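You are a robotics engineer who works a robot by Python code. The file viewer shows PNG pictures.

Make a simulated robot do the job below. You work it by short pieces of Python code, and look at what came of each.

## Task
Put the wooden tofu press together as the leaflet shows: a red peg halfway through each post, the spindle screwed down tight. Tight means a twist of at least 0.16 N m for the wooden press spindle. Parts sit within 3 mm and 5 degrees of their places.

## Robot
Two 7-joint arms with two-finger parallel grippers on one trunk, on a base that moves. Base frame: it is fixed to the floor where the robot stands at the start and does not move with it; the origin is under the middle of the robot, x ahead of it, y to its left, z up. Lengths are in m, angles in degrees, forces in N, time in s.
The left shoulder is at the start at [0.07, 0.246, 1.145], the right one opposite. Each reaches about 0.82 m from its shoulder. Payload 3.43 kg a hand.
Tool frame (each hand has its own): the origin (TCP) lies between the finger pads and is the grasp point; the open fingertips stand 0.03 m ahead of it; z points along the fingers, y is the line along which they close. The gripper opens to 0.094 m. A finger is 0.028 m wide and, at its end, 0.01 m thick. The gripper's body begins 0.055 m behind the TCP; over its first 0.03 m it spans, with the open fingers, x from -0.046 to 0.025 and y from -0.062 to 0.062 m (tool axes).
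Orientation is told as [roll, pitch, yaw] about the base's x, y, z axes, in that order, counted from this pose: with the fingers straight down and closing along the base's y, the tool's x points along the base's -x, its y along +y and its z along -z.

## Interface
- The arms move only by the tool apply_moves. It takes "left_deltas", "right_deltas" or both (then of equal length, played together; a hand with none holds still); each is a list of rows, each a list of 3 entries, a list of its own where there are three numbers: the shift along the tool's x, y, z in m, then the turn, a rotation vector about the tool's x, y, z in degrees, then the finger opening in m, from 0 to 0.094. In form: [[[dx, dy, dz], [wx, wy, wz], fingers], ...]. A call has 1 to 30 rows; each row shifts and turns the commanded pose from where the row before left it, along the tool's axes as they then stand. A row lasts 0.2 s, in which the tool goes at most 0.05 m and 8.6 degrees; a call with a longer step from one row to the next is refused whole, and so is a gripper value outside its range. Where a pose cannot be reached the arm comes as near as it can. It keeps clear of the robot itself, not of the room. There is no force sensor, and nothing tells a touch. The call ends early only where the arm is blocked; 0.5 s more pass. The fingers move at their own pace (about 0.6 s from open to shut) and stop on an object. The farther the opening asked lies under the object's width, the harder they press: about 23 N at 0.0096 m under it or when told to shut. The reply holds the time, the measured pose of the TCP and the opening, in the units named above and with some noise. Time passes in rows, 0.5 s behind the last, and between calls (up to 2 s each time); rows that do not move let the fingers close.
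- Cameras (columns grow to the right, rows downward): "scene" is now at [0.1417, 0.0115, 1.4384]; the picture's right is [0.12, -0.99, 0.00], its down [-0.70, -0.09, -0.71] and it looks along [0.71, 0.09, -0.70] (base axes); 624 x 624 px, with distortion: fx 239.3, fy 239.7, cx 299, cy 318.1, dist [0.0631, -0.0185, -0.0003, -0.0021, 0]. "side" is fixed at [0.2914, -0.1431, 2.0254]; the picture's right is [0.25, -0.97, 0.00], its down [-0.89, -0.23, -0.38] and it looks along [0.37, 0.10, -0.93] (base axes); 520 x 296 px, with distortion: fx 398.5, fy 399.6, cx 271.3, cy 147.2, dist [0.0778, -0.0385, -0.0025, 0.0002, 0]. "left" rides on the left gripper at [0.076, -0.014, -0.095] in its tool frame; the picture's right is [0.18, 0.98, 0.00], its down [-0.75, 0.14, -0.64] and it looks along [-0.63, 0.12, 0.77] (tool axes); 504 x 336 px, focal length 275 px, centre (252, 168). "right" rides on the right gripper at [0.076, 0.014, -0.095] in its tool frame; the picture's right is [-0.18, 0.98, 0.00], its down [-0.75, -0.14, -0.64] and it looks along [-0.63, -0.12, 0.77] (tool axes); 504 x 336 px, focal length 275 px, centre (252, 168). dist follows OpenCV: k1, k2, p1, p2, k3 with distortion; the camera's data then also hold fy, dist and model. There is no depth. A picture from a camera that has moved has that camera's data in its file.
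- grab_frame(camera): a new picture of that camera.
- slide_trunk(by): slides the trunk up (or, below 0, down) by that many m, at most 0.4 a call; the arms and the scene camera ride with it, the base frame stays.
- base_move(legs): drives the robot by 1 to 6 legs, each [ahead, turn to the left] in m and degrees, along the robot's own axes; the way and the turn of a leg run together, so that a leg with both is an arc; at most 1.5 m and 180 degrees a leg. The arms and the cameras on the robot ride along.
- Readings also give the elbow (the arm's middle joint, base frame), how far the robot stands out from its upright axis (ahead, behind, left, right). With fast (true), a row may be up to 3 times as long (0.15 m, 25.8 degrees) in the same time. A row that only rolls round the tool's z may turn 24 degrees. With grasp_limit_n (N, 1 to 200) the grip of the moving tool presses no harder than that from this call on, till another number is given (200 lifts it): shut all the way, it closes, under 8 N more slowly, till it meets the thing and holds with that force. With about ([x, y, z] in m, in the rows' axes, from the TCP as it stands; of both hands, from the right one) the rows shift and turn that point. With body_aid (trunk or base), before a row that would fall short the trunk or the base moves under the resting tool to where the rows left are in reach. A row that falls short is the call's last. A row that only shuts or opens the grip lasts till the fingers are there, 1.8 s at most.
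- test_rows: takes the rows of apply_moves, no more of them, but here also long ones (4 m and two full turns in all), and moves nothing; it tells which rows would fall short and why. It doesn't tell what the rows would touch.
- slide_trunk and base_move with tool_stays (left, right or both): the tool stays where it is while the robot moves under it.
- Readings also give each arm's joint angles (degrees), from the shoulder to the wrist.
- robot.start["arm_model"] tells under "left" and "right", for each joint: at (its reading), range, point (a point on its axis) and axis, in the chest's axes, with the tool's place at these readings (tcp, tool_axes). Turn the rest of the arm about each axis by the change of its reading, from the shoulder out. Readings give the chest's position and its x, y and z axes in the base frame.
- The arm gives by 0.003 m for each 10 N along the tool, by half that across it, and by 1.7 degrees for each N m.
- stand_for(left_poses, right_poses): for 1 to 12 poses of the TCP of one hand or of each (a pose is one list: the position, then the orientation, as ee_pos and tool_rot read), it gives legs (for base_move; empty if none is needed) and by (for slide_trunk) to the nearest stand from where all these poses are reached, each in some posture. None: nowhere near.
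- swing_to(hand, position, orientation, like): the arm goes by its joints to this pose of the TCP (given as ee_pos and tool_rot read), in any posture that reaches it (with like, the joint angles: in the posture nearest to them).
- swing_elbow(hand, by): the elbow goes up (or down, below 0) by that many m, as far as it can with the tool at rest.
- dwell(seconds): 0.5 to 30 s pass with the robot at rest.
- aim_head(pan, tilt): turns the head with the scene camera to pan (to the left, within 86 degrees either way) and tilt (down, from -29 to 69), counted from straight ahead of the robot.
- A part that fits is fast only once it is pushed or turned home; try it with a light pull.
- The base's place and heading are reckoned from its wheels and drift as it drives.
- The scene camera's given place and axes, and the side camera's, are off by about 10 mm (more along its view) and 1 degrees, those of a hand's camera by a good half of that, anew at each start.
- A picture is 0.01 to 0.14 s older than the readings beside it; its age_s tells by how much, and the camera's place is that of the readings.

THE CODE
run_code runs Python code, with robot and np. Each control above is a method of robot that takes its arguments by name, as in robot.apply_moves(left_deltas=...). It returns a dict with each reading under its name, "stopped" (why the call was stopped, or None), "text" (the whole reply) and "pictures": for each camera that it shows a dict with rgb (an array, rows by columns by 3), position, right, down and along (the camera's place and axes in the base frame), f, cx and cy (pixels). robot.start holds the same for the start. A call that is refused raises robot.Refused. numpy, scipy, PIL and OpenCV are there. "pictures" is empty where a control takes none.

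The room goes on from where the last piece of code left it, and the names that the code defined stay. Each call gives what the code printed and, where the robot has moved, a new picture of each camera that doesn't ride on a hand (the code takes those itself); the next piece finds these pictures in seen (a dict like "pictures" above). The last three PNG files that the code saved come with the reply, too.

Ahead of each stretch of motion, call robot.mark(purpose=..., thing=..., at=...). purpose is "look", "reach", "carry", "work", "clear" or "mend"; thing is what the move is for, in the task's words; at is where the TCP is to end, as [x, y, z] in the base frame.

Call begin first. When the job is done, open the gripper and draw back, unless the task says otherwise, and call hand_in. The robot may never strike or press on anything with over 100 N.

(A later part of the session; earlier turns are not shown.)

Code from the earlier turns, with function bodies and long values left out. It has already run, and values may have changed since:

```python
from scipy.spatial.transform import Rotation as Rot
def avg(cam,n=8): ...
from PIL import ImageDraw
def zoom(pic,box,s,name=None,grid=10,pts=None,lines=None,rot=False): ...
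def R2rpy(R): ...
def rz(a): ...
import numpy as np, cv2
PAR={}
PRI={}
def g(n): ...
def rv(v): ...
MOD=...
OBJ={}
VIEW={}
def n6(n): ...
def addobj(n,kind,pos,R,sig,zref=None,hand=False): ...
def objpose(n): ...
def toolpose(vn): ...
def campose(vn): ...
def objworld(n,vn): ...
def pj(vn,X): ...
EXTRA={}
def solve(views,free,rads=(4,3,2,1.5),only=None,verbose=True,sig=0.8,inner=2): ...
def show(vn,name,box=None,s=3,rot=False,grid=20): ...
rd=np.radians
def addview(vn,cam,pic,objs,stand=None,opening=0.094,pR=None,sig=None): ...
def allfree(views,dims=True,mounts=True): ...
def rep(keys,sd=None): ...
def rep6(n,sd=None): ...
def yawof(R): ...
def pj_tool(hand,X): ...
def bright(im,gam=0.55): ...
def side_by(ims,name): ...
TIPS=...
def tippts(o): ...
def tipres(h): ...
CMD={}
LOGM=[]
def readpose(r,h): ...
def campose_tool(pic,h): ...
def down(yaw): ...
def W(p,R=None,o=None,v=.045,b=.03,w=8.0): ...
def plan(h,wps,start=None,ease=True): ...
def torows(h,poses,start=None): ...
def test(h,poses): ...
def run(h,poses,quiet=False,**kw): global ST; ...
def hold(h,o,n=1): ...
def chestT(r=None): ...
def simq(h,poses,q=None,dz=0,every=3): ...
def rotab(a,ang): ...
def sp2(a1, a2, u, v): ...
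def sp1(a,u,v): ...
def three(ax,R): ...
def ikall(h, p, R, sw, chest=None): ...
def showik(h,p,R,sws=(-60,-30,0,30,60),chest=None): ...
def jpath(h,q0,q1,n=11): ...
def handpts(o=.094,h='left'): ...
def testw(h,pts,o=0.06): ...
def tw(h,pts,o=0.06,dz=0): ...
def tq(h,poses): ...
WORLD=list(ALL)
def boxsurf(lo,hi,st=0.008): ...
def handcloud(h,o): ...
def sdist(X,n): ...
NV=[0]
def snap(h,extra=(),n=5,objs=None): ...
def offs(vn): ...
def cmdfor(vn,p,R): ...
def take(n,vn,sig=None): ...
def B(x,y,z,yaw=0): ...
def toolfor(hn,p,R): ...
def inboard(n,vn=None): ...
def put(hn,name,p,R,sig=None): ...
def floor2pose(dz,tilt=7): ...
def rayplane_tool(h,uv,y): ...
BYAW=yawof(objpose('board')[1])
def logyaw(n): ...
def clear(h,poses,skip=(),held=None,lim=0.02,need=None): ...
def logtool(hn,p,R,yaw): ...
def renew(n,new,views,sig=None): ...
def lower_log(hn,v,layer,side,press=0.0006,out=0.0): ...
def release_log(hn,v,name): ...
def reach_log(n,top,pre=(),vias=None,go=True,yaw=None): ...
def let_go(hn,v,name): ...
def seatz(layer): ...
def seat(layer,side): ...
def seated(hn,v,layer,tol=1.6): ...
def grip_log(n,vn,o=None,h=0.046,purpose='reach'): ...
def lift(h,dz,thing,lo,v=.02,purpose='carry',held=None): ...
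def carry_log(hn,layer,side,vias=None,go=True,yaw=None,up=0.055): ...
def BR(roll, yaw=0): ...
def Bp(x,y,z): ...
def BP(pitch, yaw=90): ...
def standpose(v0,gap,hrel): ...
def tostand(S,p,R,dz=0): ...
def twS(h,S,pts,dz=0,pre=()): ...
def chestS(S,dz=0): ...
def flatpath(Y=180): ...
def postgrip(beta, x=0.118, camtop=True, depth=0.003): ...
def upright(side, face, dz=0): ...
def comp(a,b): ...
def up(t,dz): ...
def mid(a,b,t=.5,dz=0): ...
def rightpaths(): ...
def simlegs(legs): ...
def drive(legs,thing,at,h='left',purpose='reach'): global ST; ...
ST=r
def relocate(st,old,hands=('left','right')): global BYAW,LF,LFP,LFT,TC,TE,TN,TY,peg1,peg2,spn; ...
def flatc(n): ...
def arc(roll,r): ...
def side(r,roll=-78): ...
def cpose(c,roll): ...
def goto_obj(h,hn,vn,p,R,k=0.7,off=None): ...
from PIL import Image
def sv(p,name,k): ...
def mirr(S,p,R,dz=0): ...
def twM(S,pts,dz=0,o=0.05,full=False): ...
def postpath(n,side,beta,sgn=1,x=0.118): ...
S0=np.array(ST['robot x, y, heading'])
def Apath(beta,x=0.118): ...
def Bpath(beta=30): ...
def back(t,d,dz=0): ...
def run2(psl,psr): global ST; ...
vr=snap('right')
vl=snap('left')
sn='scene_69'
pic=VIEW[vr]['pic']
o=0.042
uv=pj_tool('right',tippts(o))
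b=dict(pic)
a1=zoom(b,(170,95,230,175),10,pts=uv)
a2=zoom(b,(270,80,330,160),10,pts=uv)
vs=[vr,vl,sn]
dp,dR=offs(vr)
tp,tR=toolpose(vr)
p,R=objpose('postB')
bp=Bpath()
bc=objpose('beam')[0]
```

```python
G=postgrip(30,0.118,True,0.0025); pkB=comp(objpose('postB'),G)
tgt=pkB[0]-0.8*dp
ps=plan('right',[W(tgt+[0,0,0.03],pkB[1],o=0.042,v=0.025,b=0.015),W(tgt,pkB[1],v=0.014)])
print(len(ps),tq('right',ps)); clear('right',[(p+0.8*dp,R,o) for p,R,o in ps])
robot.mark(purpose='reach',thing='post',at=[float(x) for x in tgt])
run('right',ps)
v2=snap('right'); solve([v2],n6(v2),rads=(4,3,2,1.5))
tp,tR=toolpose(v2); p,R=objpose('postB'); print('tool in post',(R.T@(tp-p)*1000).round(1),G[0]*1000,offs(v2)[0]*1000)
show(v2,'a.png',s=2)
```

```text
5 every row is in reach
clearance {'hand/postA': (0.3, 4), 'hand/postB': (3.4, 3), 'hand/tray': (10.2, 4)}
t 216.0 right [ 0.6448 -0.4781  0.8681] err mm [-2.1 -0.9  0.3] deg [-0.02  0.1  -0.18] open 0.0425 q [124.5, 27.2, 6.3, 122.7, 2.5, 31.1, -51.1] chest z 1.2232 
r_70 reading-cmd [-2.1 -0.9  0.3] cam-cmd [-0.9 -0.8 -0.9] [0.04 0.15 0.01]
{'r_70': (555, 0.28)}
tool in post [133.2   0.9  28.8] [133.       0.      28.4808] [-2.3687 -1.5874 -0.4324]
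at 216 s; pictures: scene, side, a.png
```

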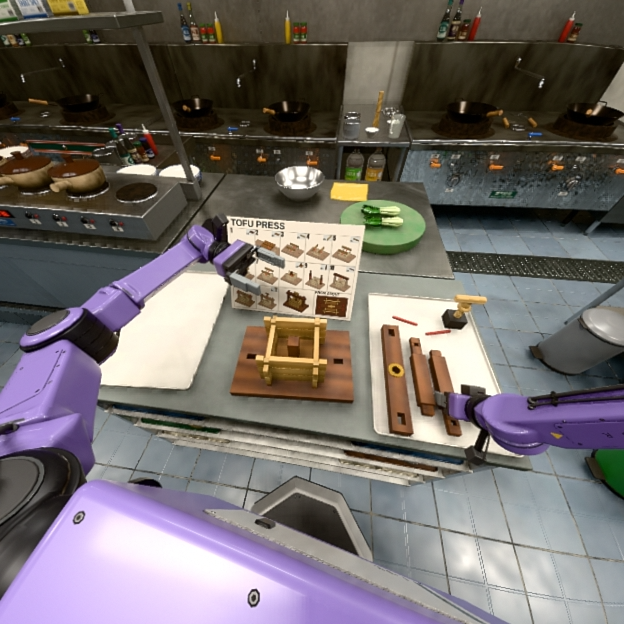

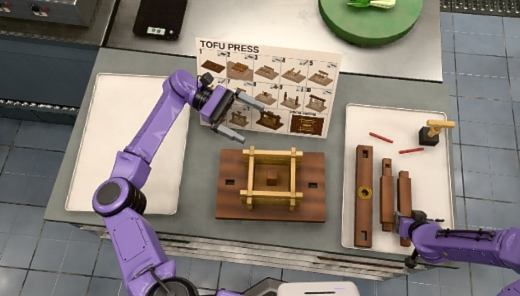

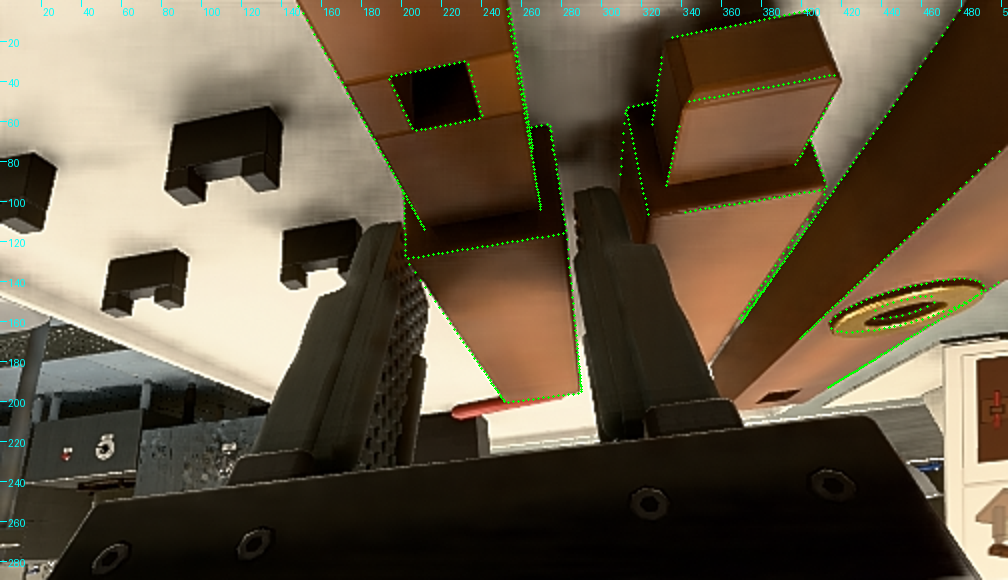

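```python
pd_=['pw','pt','pL','ptw','ptt','ptt1','pl0','pl1','phx','phr','pch']
print({k:(round(PAR[k]*1000,2),PRI[k]) for k in pd_})
vs=[vr,v2,vl,sn]
solve(vs,sum([n6(x) for x in vs+['postA','postB','beam','Mright']],[])+pd_,rads=(3,2,1.5))
print({k:(round(PAR[k]*1000,2)) for k in pd_}); rep6('Mright')
for x in (vr,v2): print(offs(x)[0]*1000)
b=dict(VIEW[v2]['pic']); b['rgb']=bright(b['rgb'],0.55)
zoom(b,(140,0,440,140),4,'a.png'); show(v2,'b.png',box=(140,0,440,140),s=4)
E,bx=MOD['post'][0]()[:2]; print([(np.round(np.array(a)*1000,1),np.round(np.array(c)*1000,1)) for a,c in bx])
```

```text
{'pw': (np.float64(17.56), (0.0178, 0.002)), 'pt': (np.float64(14.38), (0.0145, 0.002)), 'pL': (np.float64(143.11), (0.145, 0.005)), 'ptw': (np.float64(12.91), (0.0125, 0.001)), 'ptt': (np.float64(8.0), (0.008, 0.001)), 'ptt1': (np.float64(8.08), (0.008, 0.001)), 'pl0': (np.float64(23.78), (0.0234, 0.003)), 'pl1': (np.float64(61.37), (0.061, 0.005)), 'phx': (np.float64(36.4), (0.035, 0.005)), 'phr': (np.float64(5.95), (0.005, 0.001)), 'pch': (np.float64(0.72), (0.0015, 0.001))}
{'r_67': (553, 0.1), 'r_70': (549, 0.21), 'l_68': (770, 0.18), 'scene_69': (686, 0.13)}
{'pw': np.float64(17.54), 'pt': np.float64(14.4), 'pL': np.float64(142.05), 'ptw': np.float64(12.8), 'ptt': np.float64(8.15), 'ptt1': np.float64(8.21), 'pl0': np.float64(23.4), 'pl1': np.float64(61.19), 'phx': np.float64(36.63), 'phr': np.float64(5.79), 'pch': np.float64(0.71)}
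Mright [-0.69  1.64  0.12] [-0.19 -0.31 -0.38] 
[-2.4377 -0.4997 -1.1428]
[-1.8388 -1.243  -0.4584]
[(array([  0. , -17.5, -14.4]), array([142.1,  17.5,  14.4])), (array([-21.4, -12.8,  -8.1]), array([ 0. , 12.8,  8.1])), (array([142.1, -12.8,  -8.2]), array([201.2,  12.8,   8.2]))]
at 216 s; pictures: a.png, b.png
```

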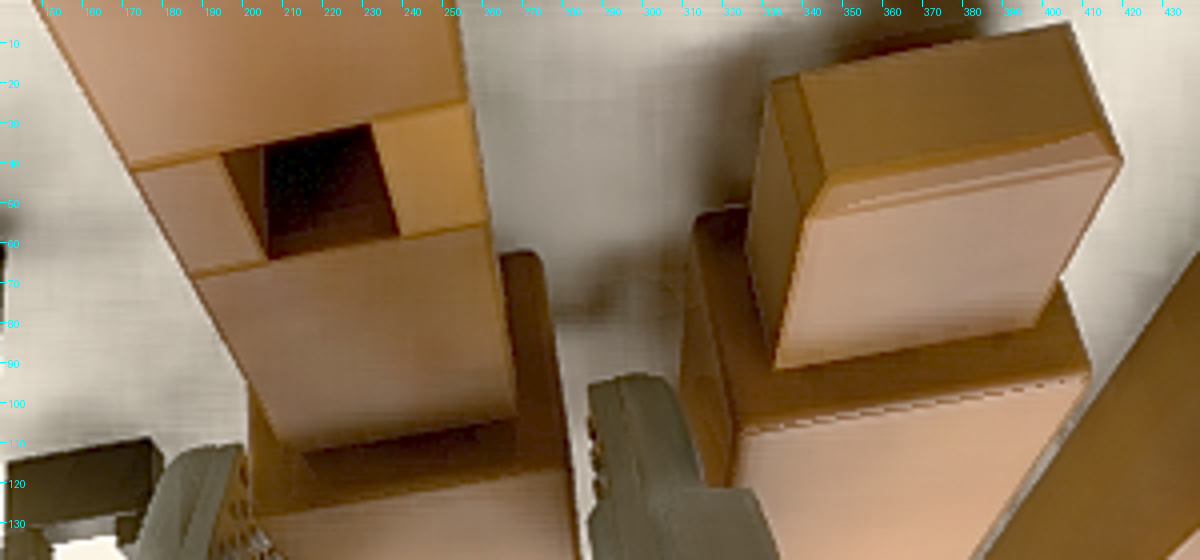

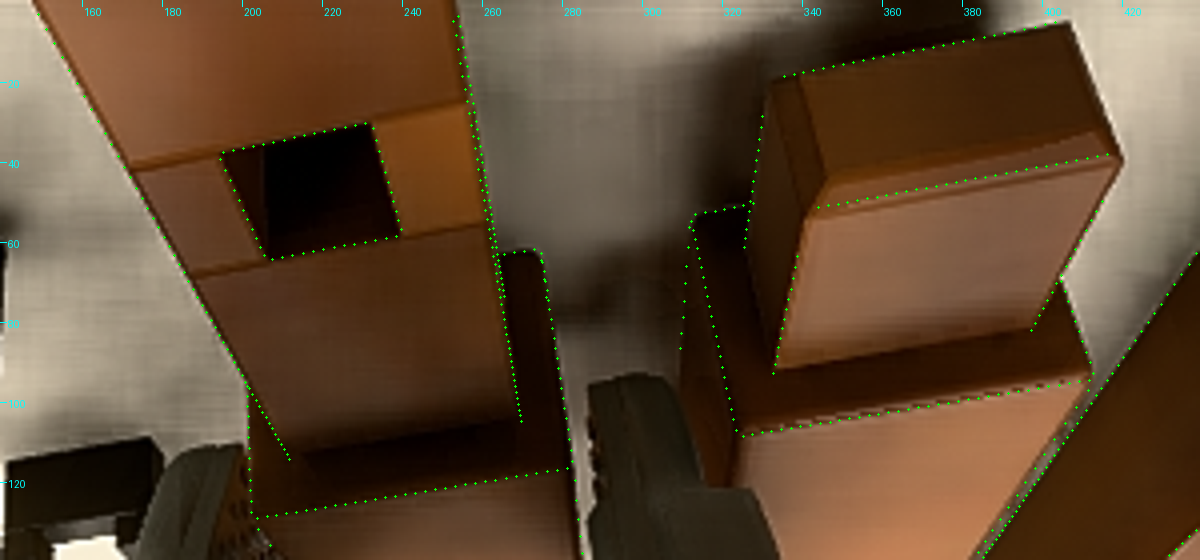

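```python
robot.mark(purpose='reach',thing='post',at=[float(x) for x in CMD['right'][0]])
run('right',hold('right',0.018,1))
hn=take('postB',v2,sig=[.002,.001,.002,rd(1),rd(2),rd(1)])
OBJ[hn]['pos'][1]=0
lift('right',0.07,'post',0.03,v=0.025)
v3=snap('right',[hn]); solve([v3],n6(v3)+n6(hn),rads=(5,3,2,1.5)); rep6(hn); print(objpose(hn)[0]*1000, offs(v3)[0]*1000)
show(v3,'a.png',s=2)
```

```text
t 216.5 right [ 0.6448 -0.478   0.868 ] err mm [-2.1 -0.8  0.2] deg [-0.02  0.1  -0.18] open 0.0354 q [124.4, 27.3, 6.4, 122.7, 2.4, 31.2, -51.1] chest z 1.2232 
postB_h [-100.     1.    90.4]
t 217.9 right [ 0.6461 -0.4788  0.938 ] err mm [-0.8 -1.6  0.2] deg [-0.02  0.1   0.02] open 0.0354 q [140.6, 22.6, 1.6, 129.8, 11.0, 22.5, -49.3] chest z 1.2232 
r_71 reading-cmd [-0.8 -1.6  0.2] cam-cmd [-0.9 -2.5 -0.8] [0.   0.09 0.11]
{'r_71': (617, 0.12)}
postB_h [-0.29  0.78  0.07] [-0.11  0.04 -0.17] 
[-100.3289    0.7835   90.5122] [-1.9237 -1.8338 -1.3513]
at 218 s; pictures: scene, side, a.png
```

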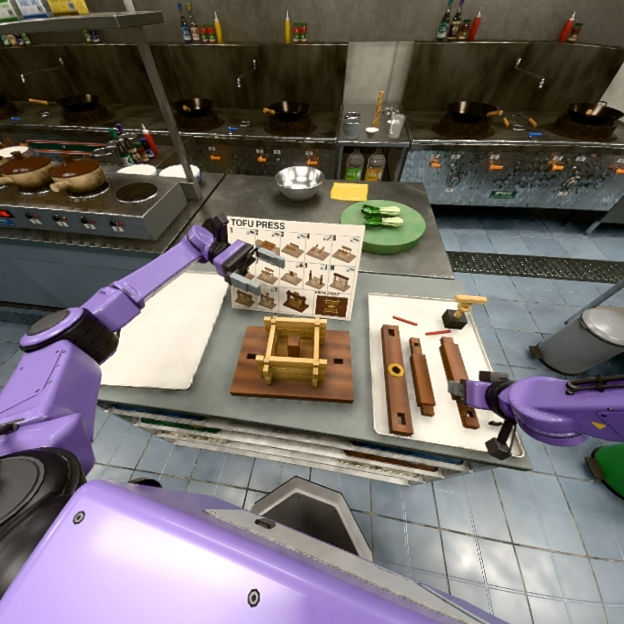

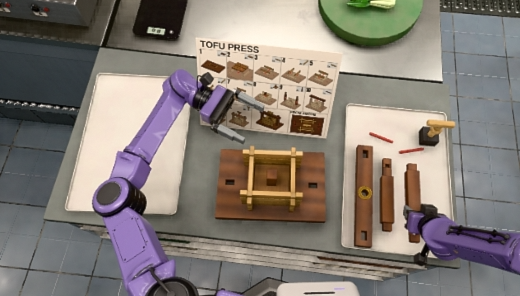

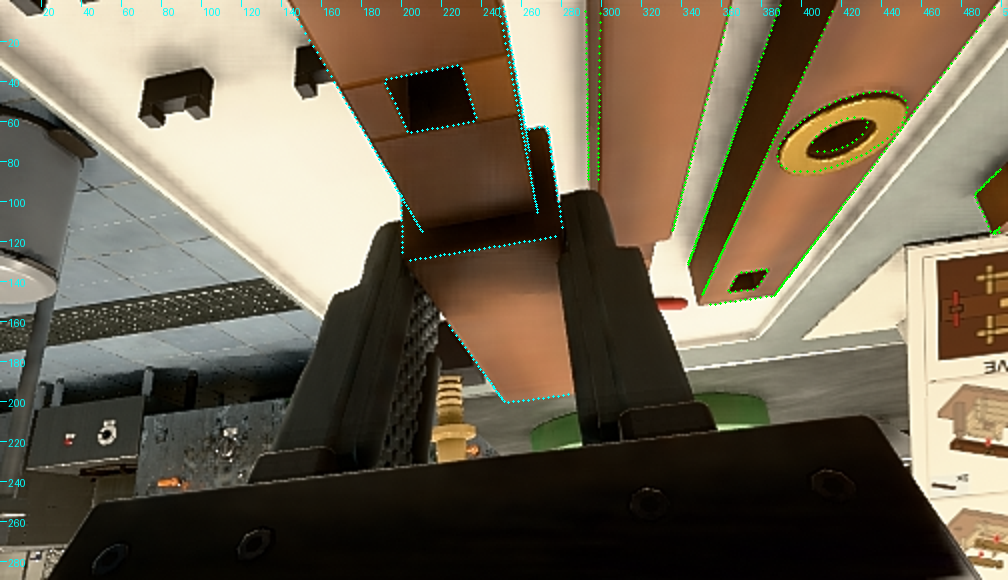

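```python
OFFR=np.array([-0.002,-0.0012,-0.0008])
hov=toolfor(hn,*upright(-1,-1,0.040)); hov=(hov[0]-OFFR,hov[1])
c=CMD['right']
Rf=hov[1]@rz(-180)
def Rt(t): return mid(c,(0*c[0],Rf),t)[1]@rz(180*t)
wps=[W(c[0]+[0.0,0.03,0.07],Rt(0.2),v=0.03,b=0.04),W([0.655,-0.36,1.05],Rt(0.5),v=0.035,b=0.04),W([0.655,-0.265,1.06],Rt(0.8),v=0.035,b=0.04),W(hov[0]+[0,-0.004,0.025],hov[1],v=0.03,b=0.02),W(hov[0],hov[1],v=0.015)]
ps=plan('right',wps); print(len(ps),tq('right',ps)); d=clear('right',ps,held=hn,lim=0.04)
```

```text
26 every row is in reach
clearance {'load/board': (19.4, 25)}
at 218 s; pictures: scene, side
```

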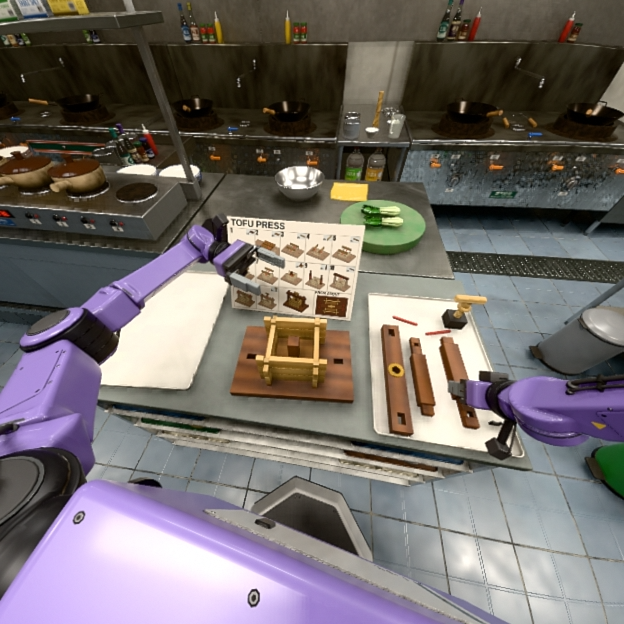

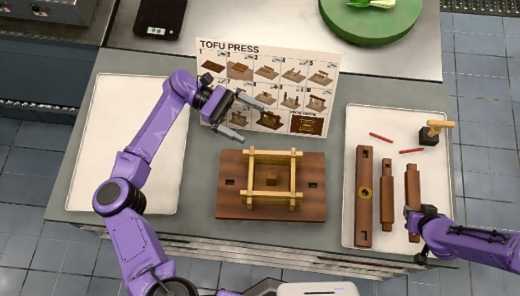

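```python
robot.mark(purpose='carry',thing='post',at=[float(x) for x in hov[0]])
run('right',ps)
def look3(hn,cams=('right','left','scene')):
    vs=[]
    for cam in cams:
        if cam=='scene':
            NV[0]+=1; v='scene_%d'%NV[0]; addview(v,'scene',avg('scene',6)[0],WORLD,sig=[.001]*3+[rd(.1)]*3)
        else: v=snap(cam,[hn] if (hn and cam=='right') else [])
        vs.append(v)
    return vs
v4,v4l,v4s=look3(hn)
solve([v4],n6(v4)+n6(hn),rads=(5,3,2,1.5)); rep6(hn); print(inboard(hn,v4),offs(v4)[0]*1000)
show(v4,'a.png',s=2)
```

```text
t 223.6 right [ 0.6467 -0.196   1.0221] err mm [-2.2 -2.6  0.4] deg [ 0.15  0.01 -0.09] open 0.0354 q [100.3, 18.9, 63.0, 124.1, -5.4, 94.4, 84.6] chest z 1.2221 
r_72 reading-cmd [-2.2 -2.6  0.4] cam-cmd [-0.6 -3.3 -0.7] [ 0.05  0.23 -0.14]
l_73 reading-cmd [-0.3  1.   1. ] cam-cmd [-0.7  2.   0.7] [-0.09 -0.17 -0.13]
{'r_72': (1031, 0.21)}
postB_h [-0.18  0.81  0.04] [-0.13  0.08 -0.15] 
(array([  -2.4, -128.1,   40.7]), array([ 58.32, -89.77, -58.44])) [-3.8486 -2.0715 -0.0883]
at 224 s; pictures: scene, side, a.png
```

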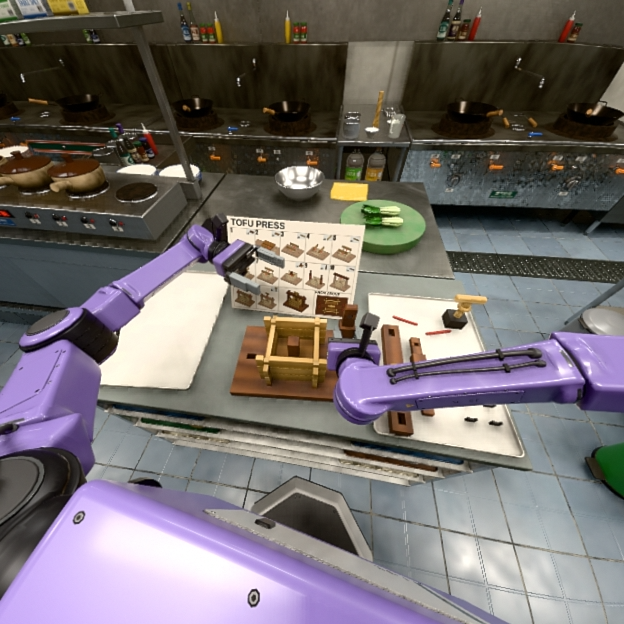

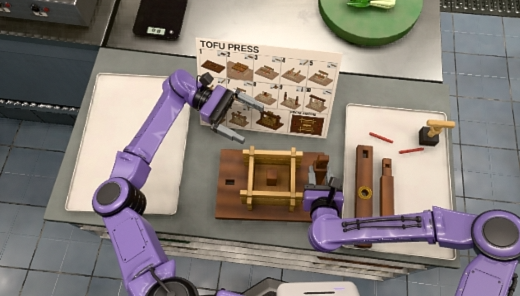

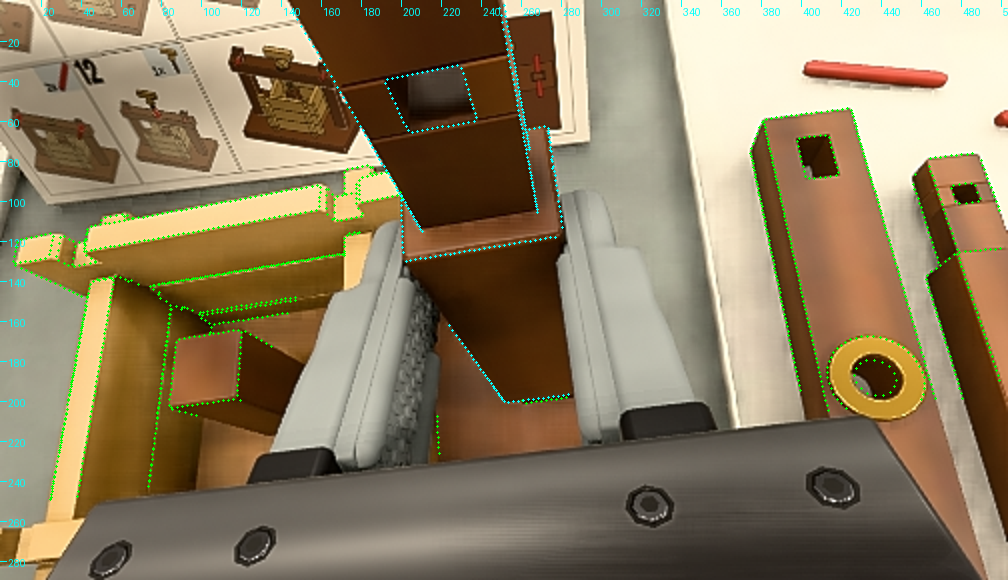

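```python
def tilt(R): # lean of a post's axis in the board frame (deg toward u, toward v) and its twist
    Q=objpose('board')[1].T@R; return np.degrees([Q[0,0],Q[1,0],np.arctan2(Q[1,2]*np.sign(Q[0,2]),abs(Q[0,2]))]).round(2)
PRESS=[n for n in WORLD if n not in('beam','postA')]
solve([v4],n6(v4)+n6(hn),rads=(2,1.5),only=PRESS+[hn]); print('press only',inboard(hn,v4)[0],tilt(objworld(hn,v4)[1]),offs(v4)[0]*1000)
addobj('tmp','post',*objworld(hn,v4),[.003]*3+[rd(.15)]*3)
VIEW[v4l]['objs']=PRESS+['tmp']
solve([v4l],n6(v4l)+n6('tmp'),rads=(4,3,2,1.5)); print('left view',inboard('tmp')[0],tilt(objpose('tmp')[1])); rep6(v4l)
show(v4l,'a.png',box=(130,0,400,260),s=4)
```

```text
{'r_72': (675, 0.25)}
press only [  -2.7 -128.6   41.4] [ 0.12 -0.14 -0.14] [-4.1251 -2.4555  0.5769]
{'l_73': (685, 0.19)}
left view [  -1.6 -128.    39.8] [ 0.03 -0.14 -0.19]
l_73 [0.01 1.41 0.1 ] [0.06 0.03 0.01]
at 224 s; pictures: a.png
```

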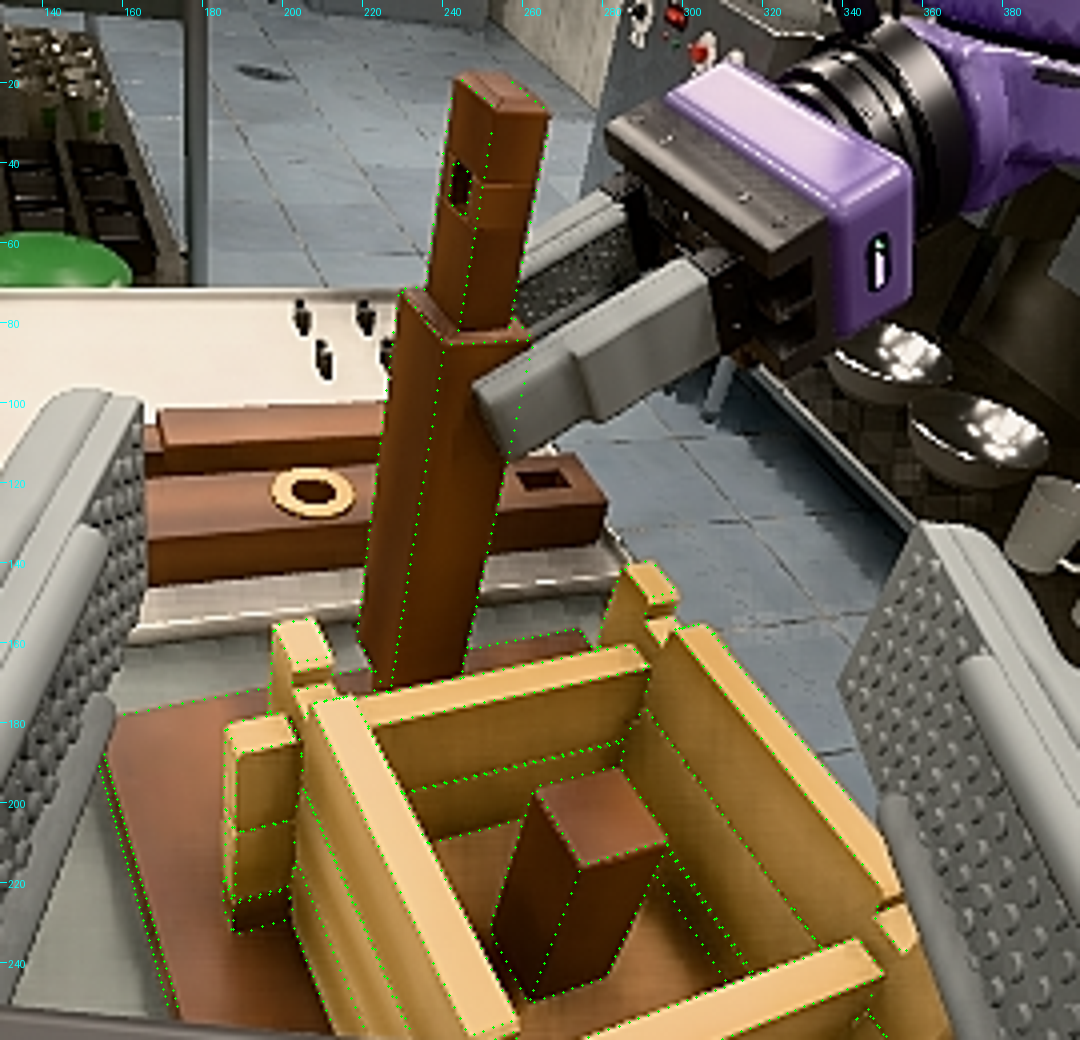

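```python
U=rz(BYAW)[:,0]; V=rz(BYAW)[:,1]; Zv=np.array([0,0,1.])
c=CMD['right']; p1_=c[0]+0.0020*U+0.0002*V
ps=plan('right',[W(p1_-0.010*Zv,v=0.01,b=0.003),W(p1_-0.027*Zv,v=0.007)])
print(len(ps),tq('right',ps))
robot.mark(purpose='carry',thing='post',at=[float(x) for x in p1_-0.040*Zv])
run('right',ps)
def postcheck(hn,left=True):
    vs=look3(hn,('right','left') if left else ('right',)); v=vs[0]
    solve([v],n6(v)+n6(hn),rads=(4,3,2,1.5),only=PRESS+[hn]); rep6(hn); print('right view',inboard(hn,v)[0],tilt(objworld(hn,v)[1]),'offs',(offs(v)[0]*1000).round(1))
    if left:
        addobj('tmp','post',*objworld(hn,v),[.003]*3+[rd(.4)]*3); vl=vs[1]; VIEW[vl]['objs']=PRESS+['tmp']
        solve([vl],n6(vl)+n6('tmp'),rads=(4,3,2,1.5)); print('left view',inboard('tmp')[0],tilt(objpose('tmp')[1]))
    return vs
v5,v5l=postcheck(hn); show(v5,'a.png',s=2)
```

```text
5 every row is in reach
t 225.2 right [ 0.6481 -0.1938  0.9944] err mm [-2.7 -1.  -0.3] deg [-0.01  0.07 -0.05] open 0.0354 q [97.3, 17.4, 60.5, 121.5, -8.9, 93.7, 86.7] chest z 1.2231 
r_75 reading-cmd [-2.7 -1.  -0.3] cam-cmd [-0.9 -3.  -0.9] [-0.07  0.07 -0.07]
l_76 reading-cmd [-0.5  1.5  0.1] cam-cmd [-1.9  0.8  1.1] [ 0.01 -0.25 -0.05]
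{'r_75': (681, 0.27)}
postB_h [-0.31  0.89 -0.32] [-0.18 -0.05 -0.13] 
right view [  -0.6 -128.4   14.3] [ 0.16  0.04 -0.13] offs [-3.9 -2.   0.3]
{'l_76': (665, 0.2)}
left view [   0.6 -127.9   13.5] [ 0.12  0.2  -0.54]
at 225 s; pictures: scene, side, a.png
```

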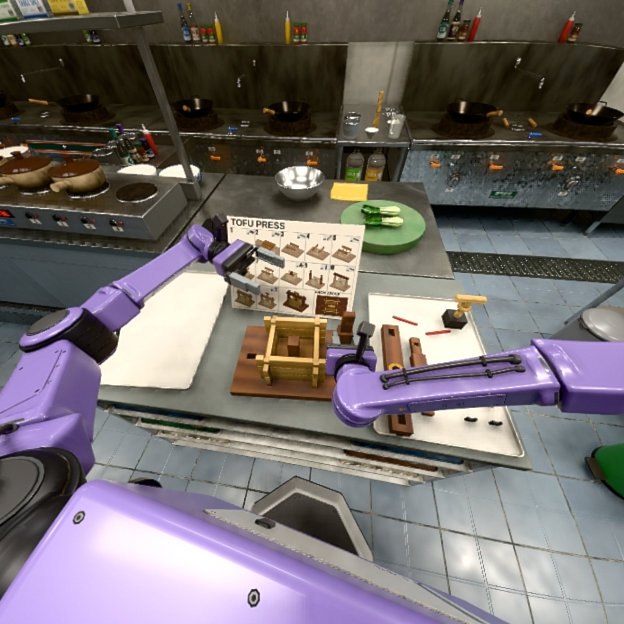

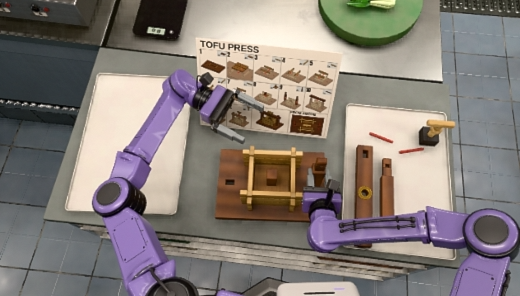

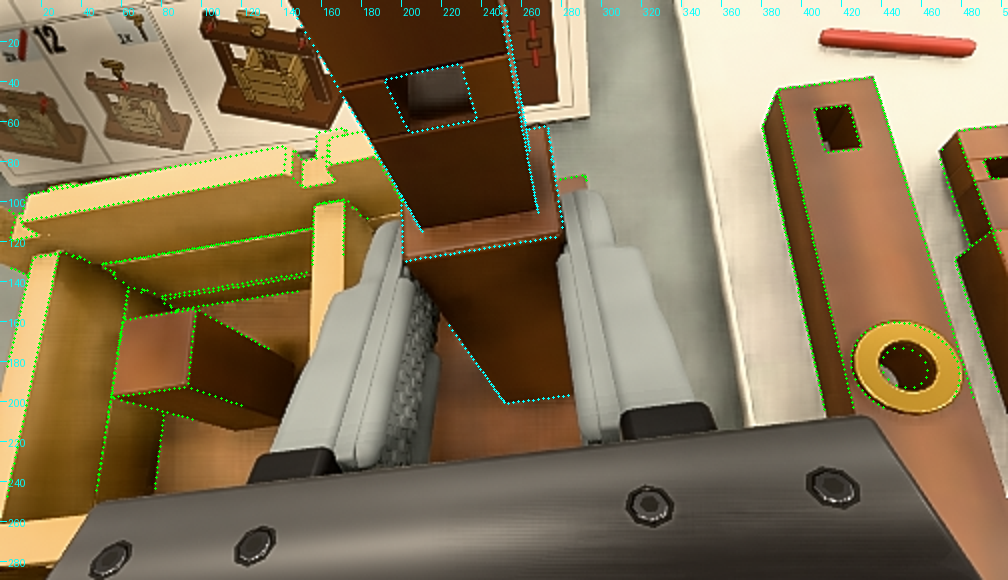

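```python
c=CMD['right']; zseat=c[0][2]-0.0138
tgt=np.array([c[0][0],c[0][1],zseat-0.0035])
robot.mark(purpose='work',thing='post',at=[float(x) for x in tgt])
run('right',plan('right',[W(tgt,v=0.006)]))
v6,v6l=postcheck(hn); show(v6l,'a.png',box=(130,0,400,260),s=4)
```

```text
t 226.4 right [ 0.6476 -0.1951  0.9831] err mm [-3.2 -2.3  5.7] deg [ 0.   -0.44 -0.12] open 0.0357 q [96.0, 16.5, 59.2, 120.3, -11.1, 93.9, 87.7] chest z 1.2231 
r_77 reading-cmd [-3.2 -2.3  5.7] cam-cmd [-1.1 -2.6  6.6] [ 0.1  -0.66 -0.1 ]
l_78 reading-cmd [-2.6  0.8  0.7] cam-cmd [-2.3  2.1  2.8] [-0.02 -0.21 -0.04]
{'r_77': (661, 0.25)}
postB_h [-0.61  1.03 -1.02] [-0.16 -0.38 -0.22] 
right view [  -0.5 -128.2    3.9] [-0.22  0.13 -0.1 ] offs [-4.8 -1.8  6.8]
{'l_78': (644, 0.2)}
left view [   0.5 -127.9    3. ] [-0.05  0.19 -0.5 ]
at 226 s; pictures: scene, side, a.png
```

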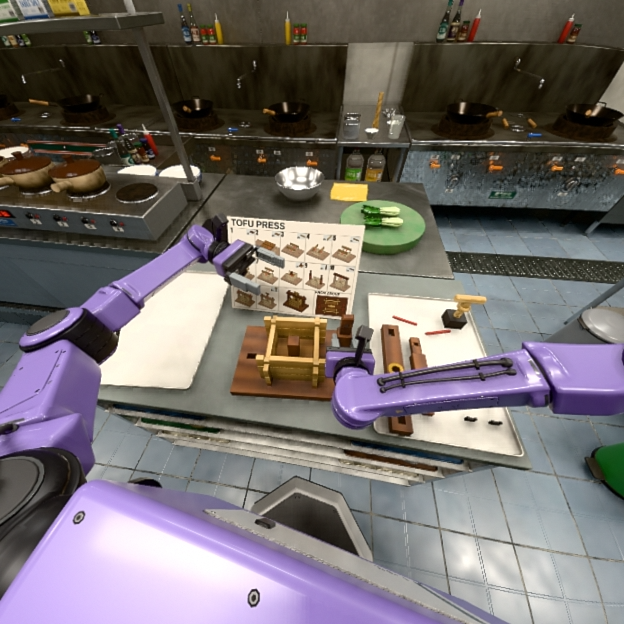

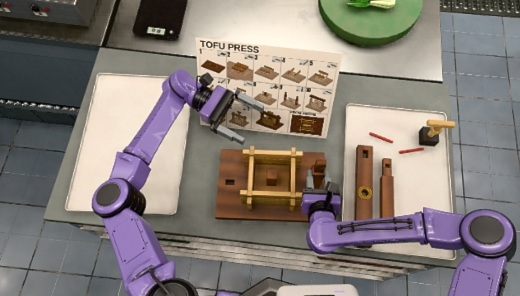

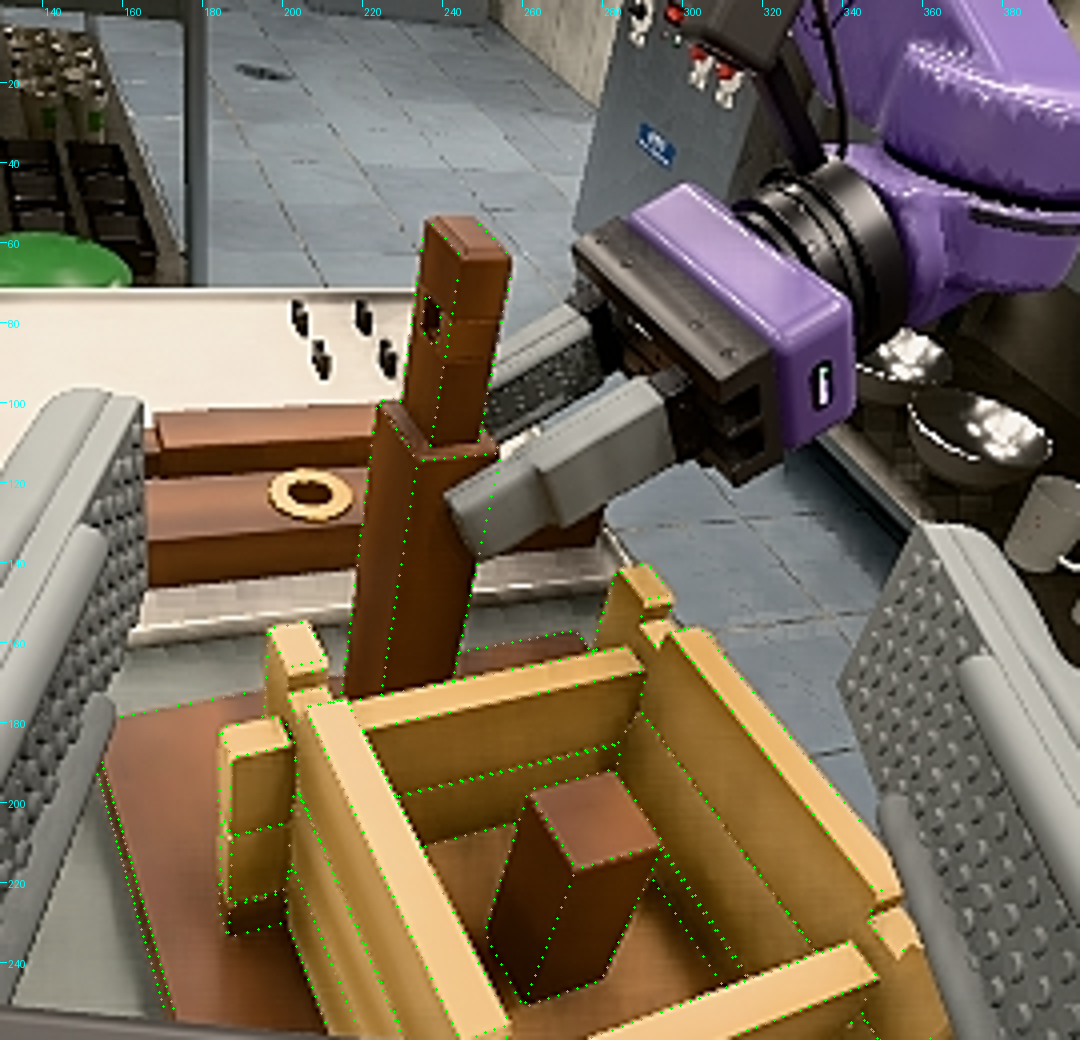

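```python
c=CMD['right']; tgt=c[0]-0.003*Zv+0.001*U
robot.mark(purpose='work',thing='post',at=[float(x) for x in tgt])
run('right',plan('right',[W(tgt,v=0.0016)]))
v7,v7l=postcheck(hn); show(v7l,'a.png',box=(130,0,400,260),s=4)
```

```text
t 227.4 right [ 0.6478 -0.1944  0.9822] err mm [-4.  -1.9  7.8] deg [ 0.26 -1.3  -0.14] open 0.0356 q [95.8, 16.1, 58.8, 120.1, -12.2, 94.3, 88.2] chest z 1.2228 
r_79 reading-cmd [-4.  -1.9  7.8] cam-cmd [-2.9 -1.9  8.5] [ 0.22 -1.25 -0.23]
l_80 reading-cmd [-2.9  0.4  0.8] cam-cmd [-2.8  1.7  3. ] [-0.01 -0.23 -0.05]
{'r_79': (676, 0.24)}
postB_h [-0.86  1.21 -3.11] [-0.26 -1.31 -0.27] 
right view [  -0.7 -128.3    3.8] [ 0.06  0.23 -0.28] offs [-5.6 -1.8  8.6]
{'l_80': (638, 0.2)}
left view [   0.4 -128.     2.9] [ 0.08  0.36 -0.67]
at 227 s; pictures: scene, side, a.png
```

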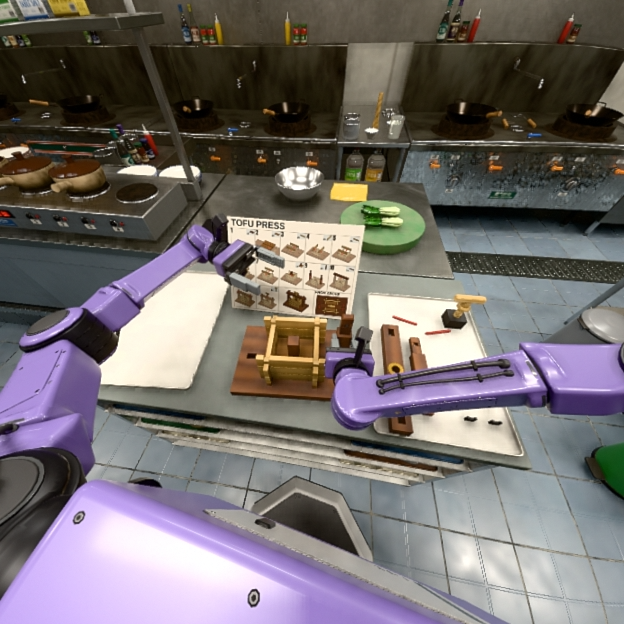

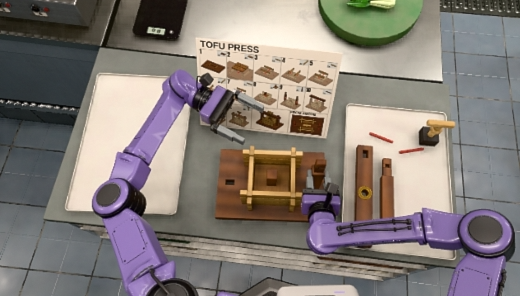

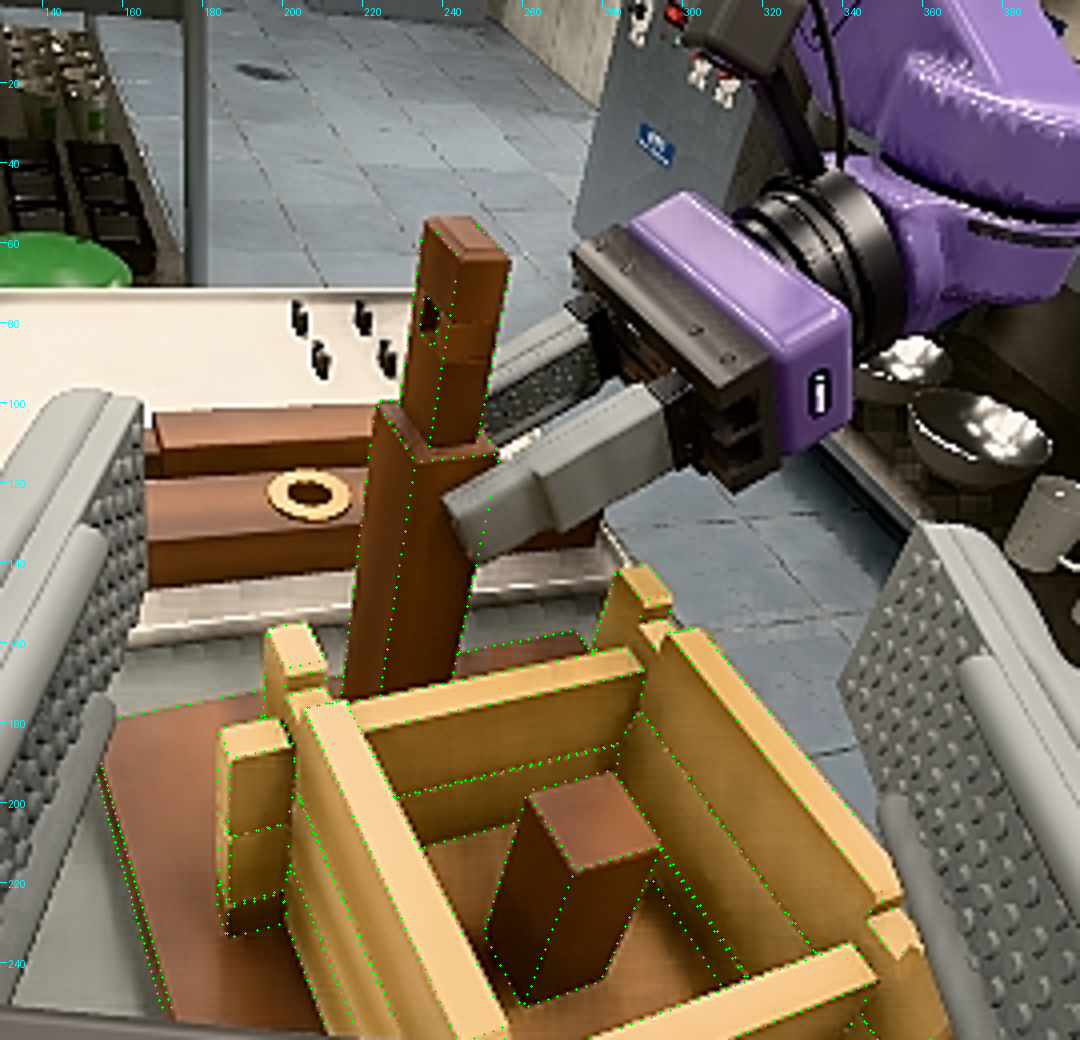

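```python
c=CMD['right']; tgt=c[0]+0.0110*Zv-0.001*U; Rn=rv(0.7*Rot.from_matrix(offs(v7)[1]).as_rotvec())@c[1]
robot.mark(purpose='work',thing='post',at=[float(x) for x in tgt])
run('right',plan('right',[W(tgt,Rn,v=0.005)]))
v8,v8l=postcheck(hn)
```

```text
t 228.9 right [ 0.6485 -0.1934  0.9842] err mm [-2.3 -0.6 -1.2] deg [-0.16  0.25  0.03] open 0.0353 q [96.3, 16.4, 59.3, 120.6, -11.1, 94.3, 87.6] chest z 1.2234 
r_81 reading-cmd [-2.3 -0.6 -1.2] cam-cmd [-0.1 -2.1 -0.5] [-0.19  0.23  0.  ]
l_82 reading-cmd [-1.1  0.9  1.1] cam-cmd [-0.7  1.9  2.3] [ 0.02 -0.12 -0.1 ]
{'r_81': (666, 0.27)}
postB_h [-0.7   1.11 -3.26] [-0.16 -1.3  -0.28] 
right view [  -0.9 -128.3    6. ] [ 0.7   0.28 -0.13] offs [-3.3 -1.2 -0.1]
{'l_82': (657, 0.19)}
left view [  -0.2 -128.3    4.7] [ 0.75  0.41 -0.54]
at 229 s; pictures: scene, side
```

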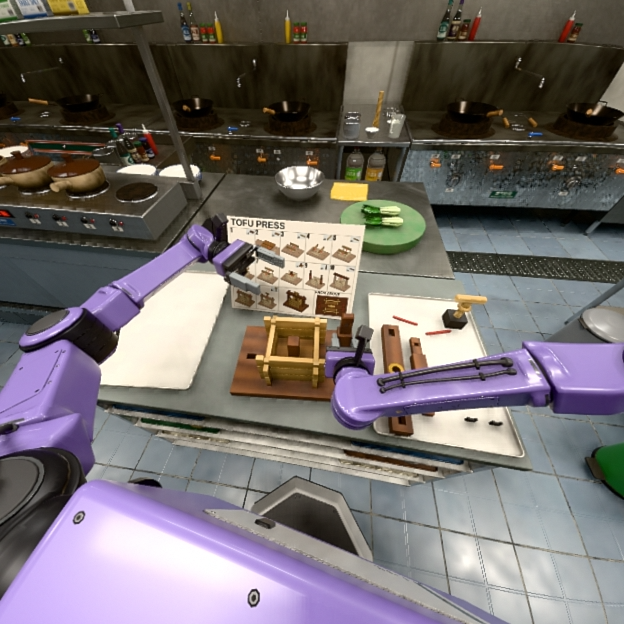

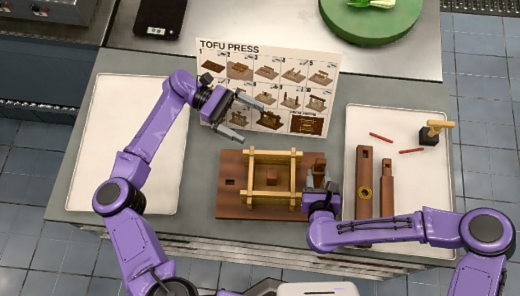

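```python
cand=[]
for vn,Vw in VIEW.items():
    if Vw['cam'] not in('left','right'): continue
    for sgn in (1,-1):
        X=np.array([Bp(0,sgn*g('mv'),0)]); 
        try: uv=pj(vn,X)[0]; cp=campose(vn)[0]
        except Exception as e: continue
        d=cp-X[0]
        if 10<uv[0]<494 and 10<uv[1]<230 and d[2]>0: cand.append((round(np.linalg.norm(d),3),vn,sgn,uv.round(0),round(np.degrees(np.arcsin(d[2]/np.linalg.norm(d))))))
cand.sort(key=lambda c:c[0])
for c in cand[:30]: print(c)
ims=[]
for c in cand[:12]:
    b=dict(VIEW[c[1]]['pic']); b['rgb']=bright(b['rgb'],0.45); x,y=c[3].astype(int)
    im=zoom(b,(x-30,y-30,x+30,y+30),5,grid=0); ImageDraw.Draw(im).text((2,2),c[1],fill=(0,255,255)); ims.append(im)
sheet=Image.new('RGB',(1200,900))
for i,im in enumerate(ims): sheet.paste(im,(i%4*300,i//4*300))
sheet.save('a.png')
for n in PRESS[1:]: print(n,inboard(n)[0])
```

```text
(np.float64(0.145), 'l_49', 1, array([47., 95.]), 41)
(np.float64(0.178), 'l_20', -1, array([146.,  90.]), 59)
(np.float64(0.191), 'l_24', 1, array([362., 124.]), 53)
(np.float64(0.198), 'l_19', -1, array([155.,  72.]), 62)
(np.float64(0.208), 'l_48', 1, array([173.,  46.]), 68)
(np.float64(0.21), 'l_52', 1, array([162.,  63.]), 64)
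(np.float64(0.211), 'l_23', 1, array([350., 106.]), 57)
(np.float64(0.211), 'l_41', -1, array([161.,  64.]), 65)
(np.float64(0.217), 'l_47', 1, array([175.,  41.]), 69)
(np.float64(0.234), 'l_40', -1, array([171.,  54.]), 67)
(np.float64(0.239), 'l_51', 1, array([172.,  52.]), 68)
(np.float64(0.258), 'l_7', 1, array([206., 227.]), 37)
(np.float64(0.258), 'r_79', -1, array([270., 187.]), 72)
(np.float64(0.259), 'r_77', -1, array([270., 185.]), 73)
(np.float64(0.26), 'r_81', -1, array([270., 187.]), 73)
(np.float64(0.262), 'l_15', 1, array([163., 222.]), 37)
(np.float64(0.269), 'l_35', 1, array([168., 211.]), 39)
(np.float64(0.269), 'r_75', -1, array([270., 187.]), 74)
(np.float64(0.278), 'l_31', 1, array([296., 225.]), 38)
(np.float64(0.282), 'l_65', 1, array([234., 200.]), 43)
(np.float64(0.285), 'l_34', 1, array([174., 195.]), 43)
(np.float64(0.292), 'l_30', 1, array([293., 207.]), 41)
(np.float64(0.292), 'l_41', 1, array([491., 120.]), 41)
(np.float64(0.292), 'l_52', -1, array([494., 120.]), 41)
(np.float64(0.294), 'l_27', 1, array([292., 204.]), 42)
(np.float64(0.294), 'l_60', 1, array([177., 183.]), 45)
(np.float64(0.296), 'l_43', 1, array([320., 105.]), 60)
(np.float64(0.296), 'r_72', -1, array([272., 192.]), 75)
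(np.float64(0.301), 'l_56', 1, array([290., 197.]), 43)
(np.float64(0.309), 'l_40', 1, array([473., 108.]), 44)
floor1b [28.4 -1.3  0.7]
floor2b [-26.9   0.1   0.5]
L1f [60.6  0.1  0.8]
L1n [-61.2  -0.4   0.9]
L2r [ -0.3 -61.1  18.7]
L2l [-0.2 61.  19.2]
L3f [61.8 -0.8 37.3]
L3n [-60.9   0.5  38.3]
L4r [  0.5 -60.9  55.2]
L4l [-0.5 61.  54.8]
L5f [61.3  0.3 73.2]
L5n [-60.7  -0.2  73.5]
folP [ 0.  -0.1 13.7]
at 229 s; pictures: a.png
```

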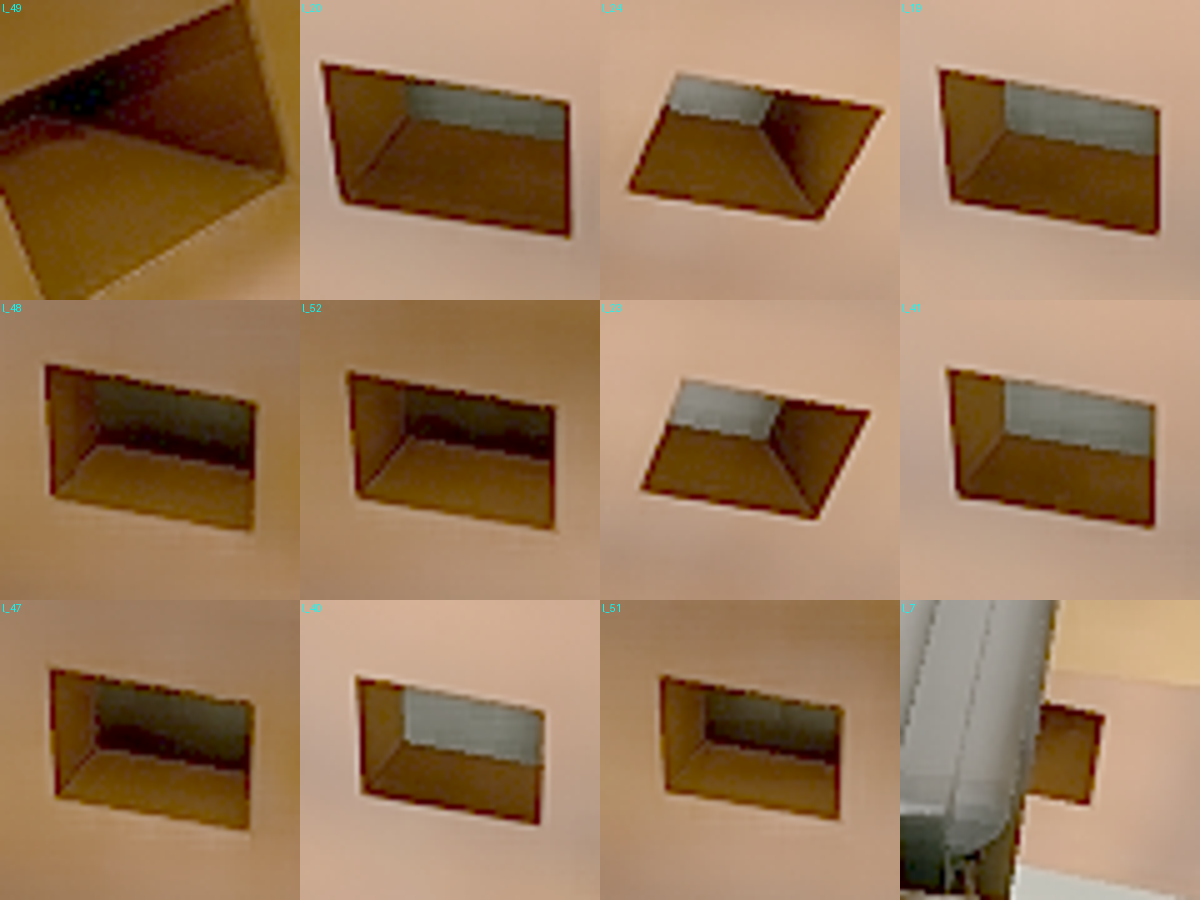

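```python
addobj('tmp','post',*objworld(hn,v4),[.003]*3+[rd(.15)]*3)
p,R=toolpose(v4); OBJ['tmp']['pos']=Bp(-0.002,-0.1283,0.040); OBJ['tmp']['R']=upright(-1,-1)[1]
VIEW[v4l]['objs']=PRESS+['tmp']
old={k:PAR[k] for k in pd_}
solve([v4l],n6(v4l)+n6('tmp')+['pL','pl1','phx'],rads=(4,3,2,1.5)); print(inboard('tmp')[0],{k:round(PAR[k]*1000,2) for k in ['pL','pl1','phx']})
b=dict(VIEW[v4l]['pic']); b['rgb']=bright(b['rgb'],0.6)
p,R=objpose('tmp'); f=lambda X:pj(v4l,np.array(X)@R.T+p)
pts=f([[x,y*g('pw'),z*g('pt')] for x in (0,g('pL')) for y in(-1,1) for z in(-1,1)]+[[g('pL')+g('pl1'),y*g('ptw'),z*g('ptt1')] for y in(-1,1) for z in(-1,1)])
side_by([zoom(b,(210,140,255,185),9,pts=pts),zoom(b,(222,55,267,100),9,pts=pts),zoom(b,(232,5,277,50),9,pts=pts)],'a.png')
PAR.update(old)
b=dict(VIEW[v7]['pic']); b['rgb']=bright(b['rgb'],0.5); b2=dict(VIEW[v5]['pic']); b2['rgb']=bright(b2['rgb'],0.5);b3=dict(VIEW[v8]['pic']); b3['rgb']=bright(b3['rgb'],0.5)
side_by([zoom(x,(235,180,295,225),7) for x in (b2,b,b3)],'b.png')
```

```text
{'l_73': (687, 0.19)}
[  -2.  -128.8   37.5] {'pL': np.float64(144.09), 'pl1': np.float64(61.03), 'phx': np.float64(37.16)}
at 229 s; pictures: a.png, b.png
```

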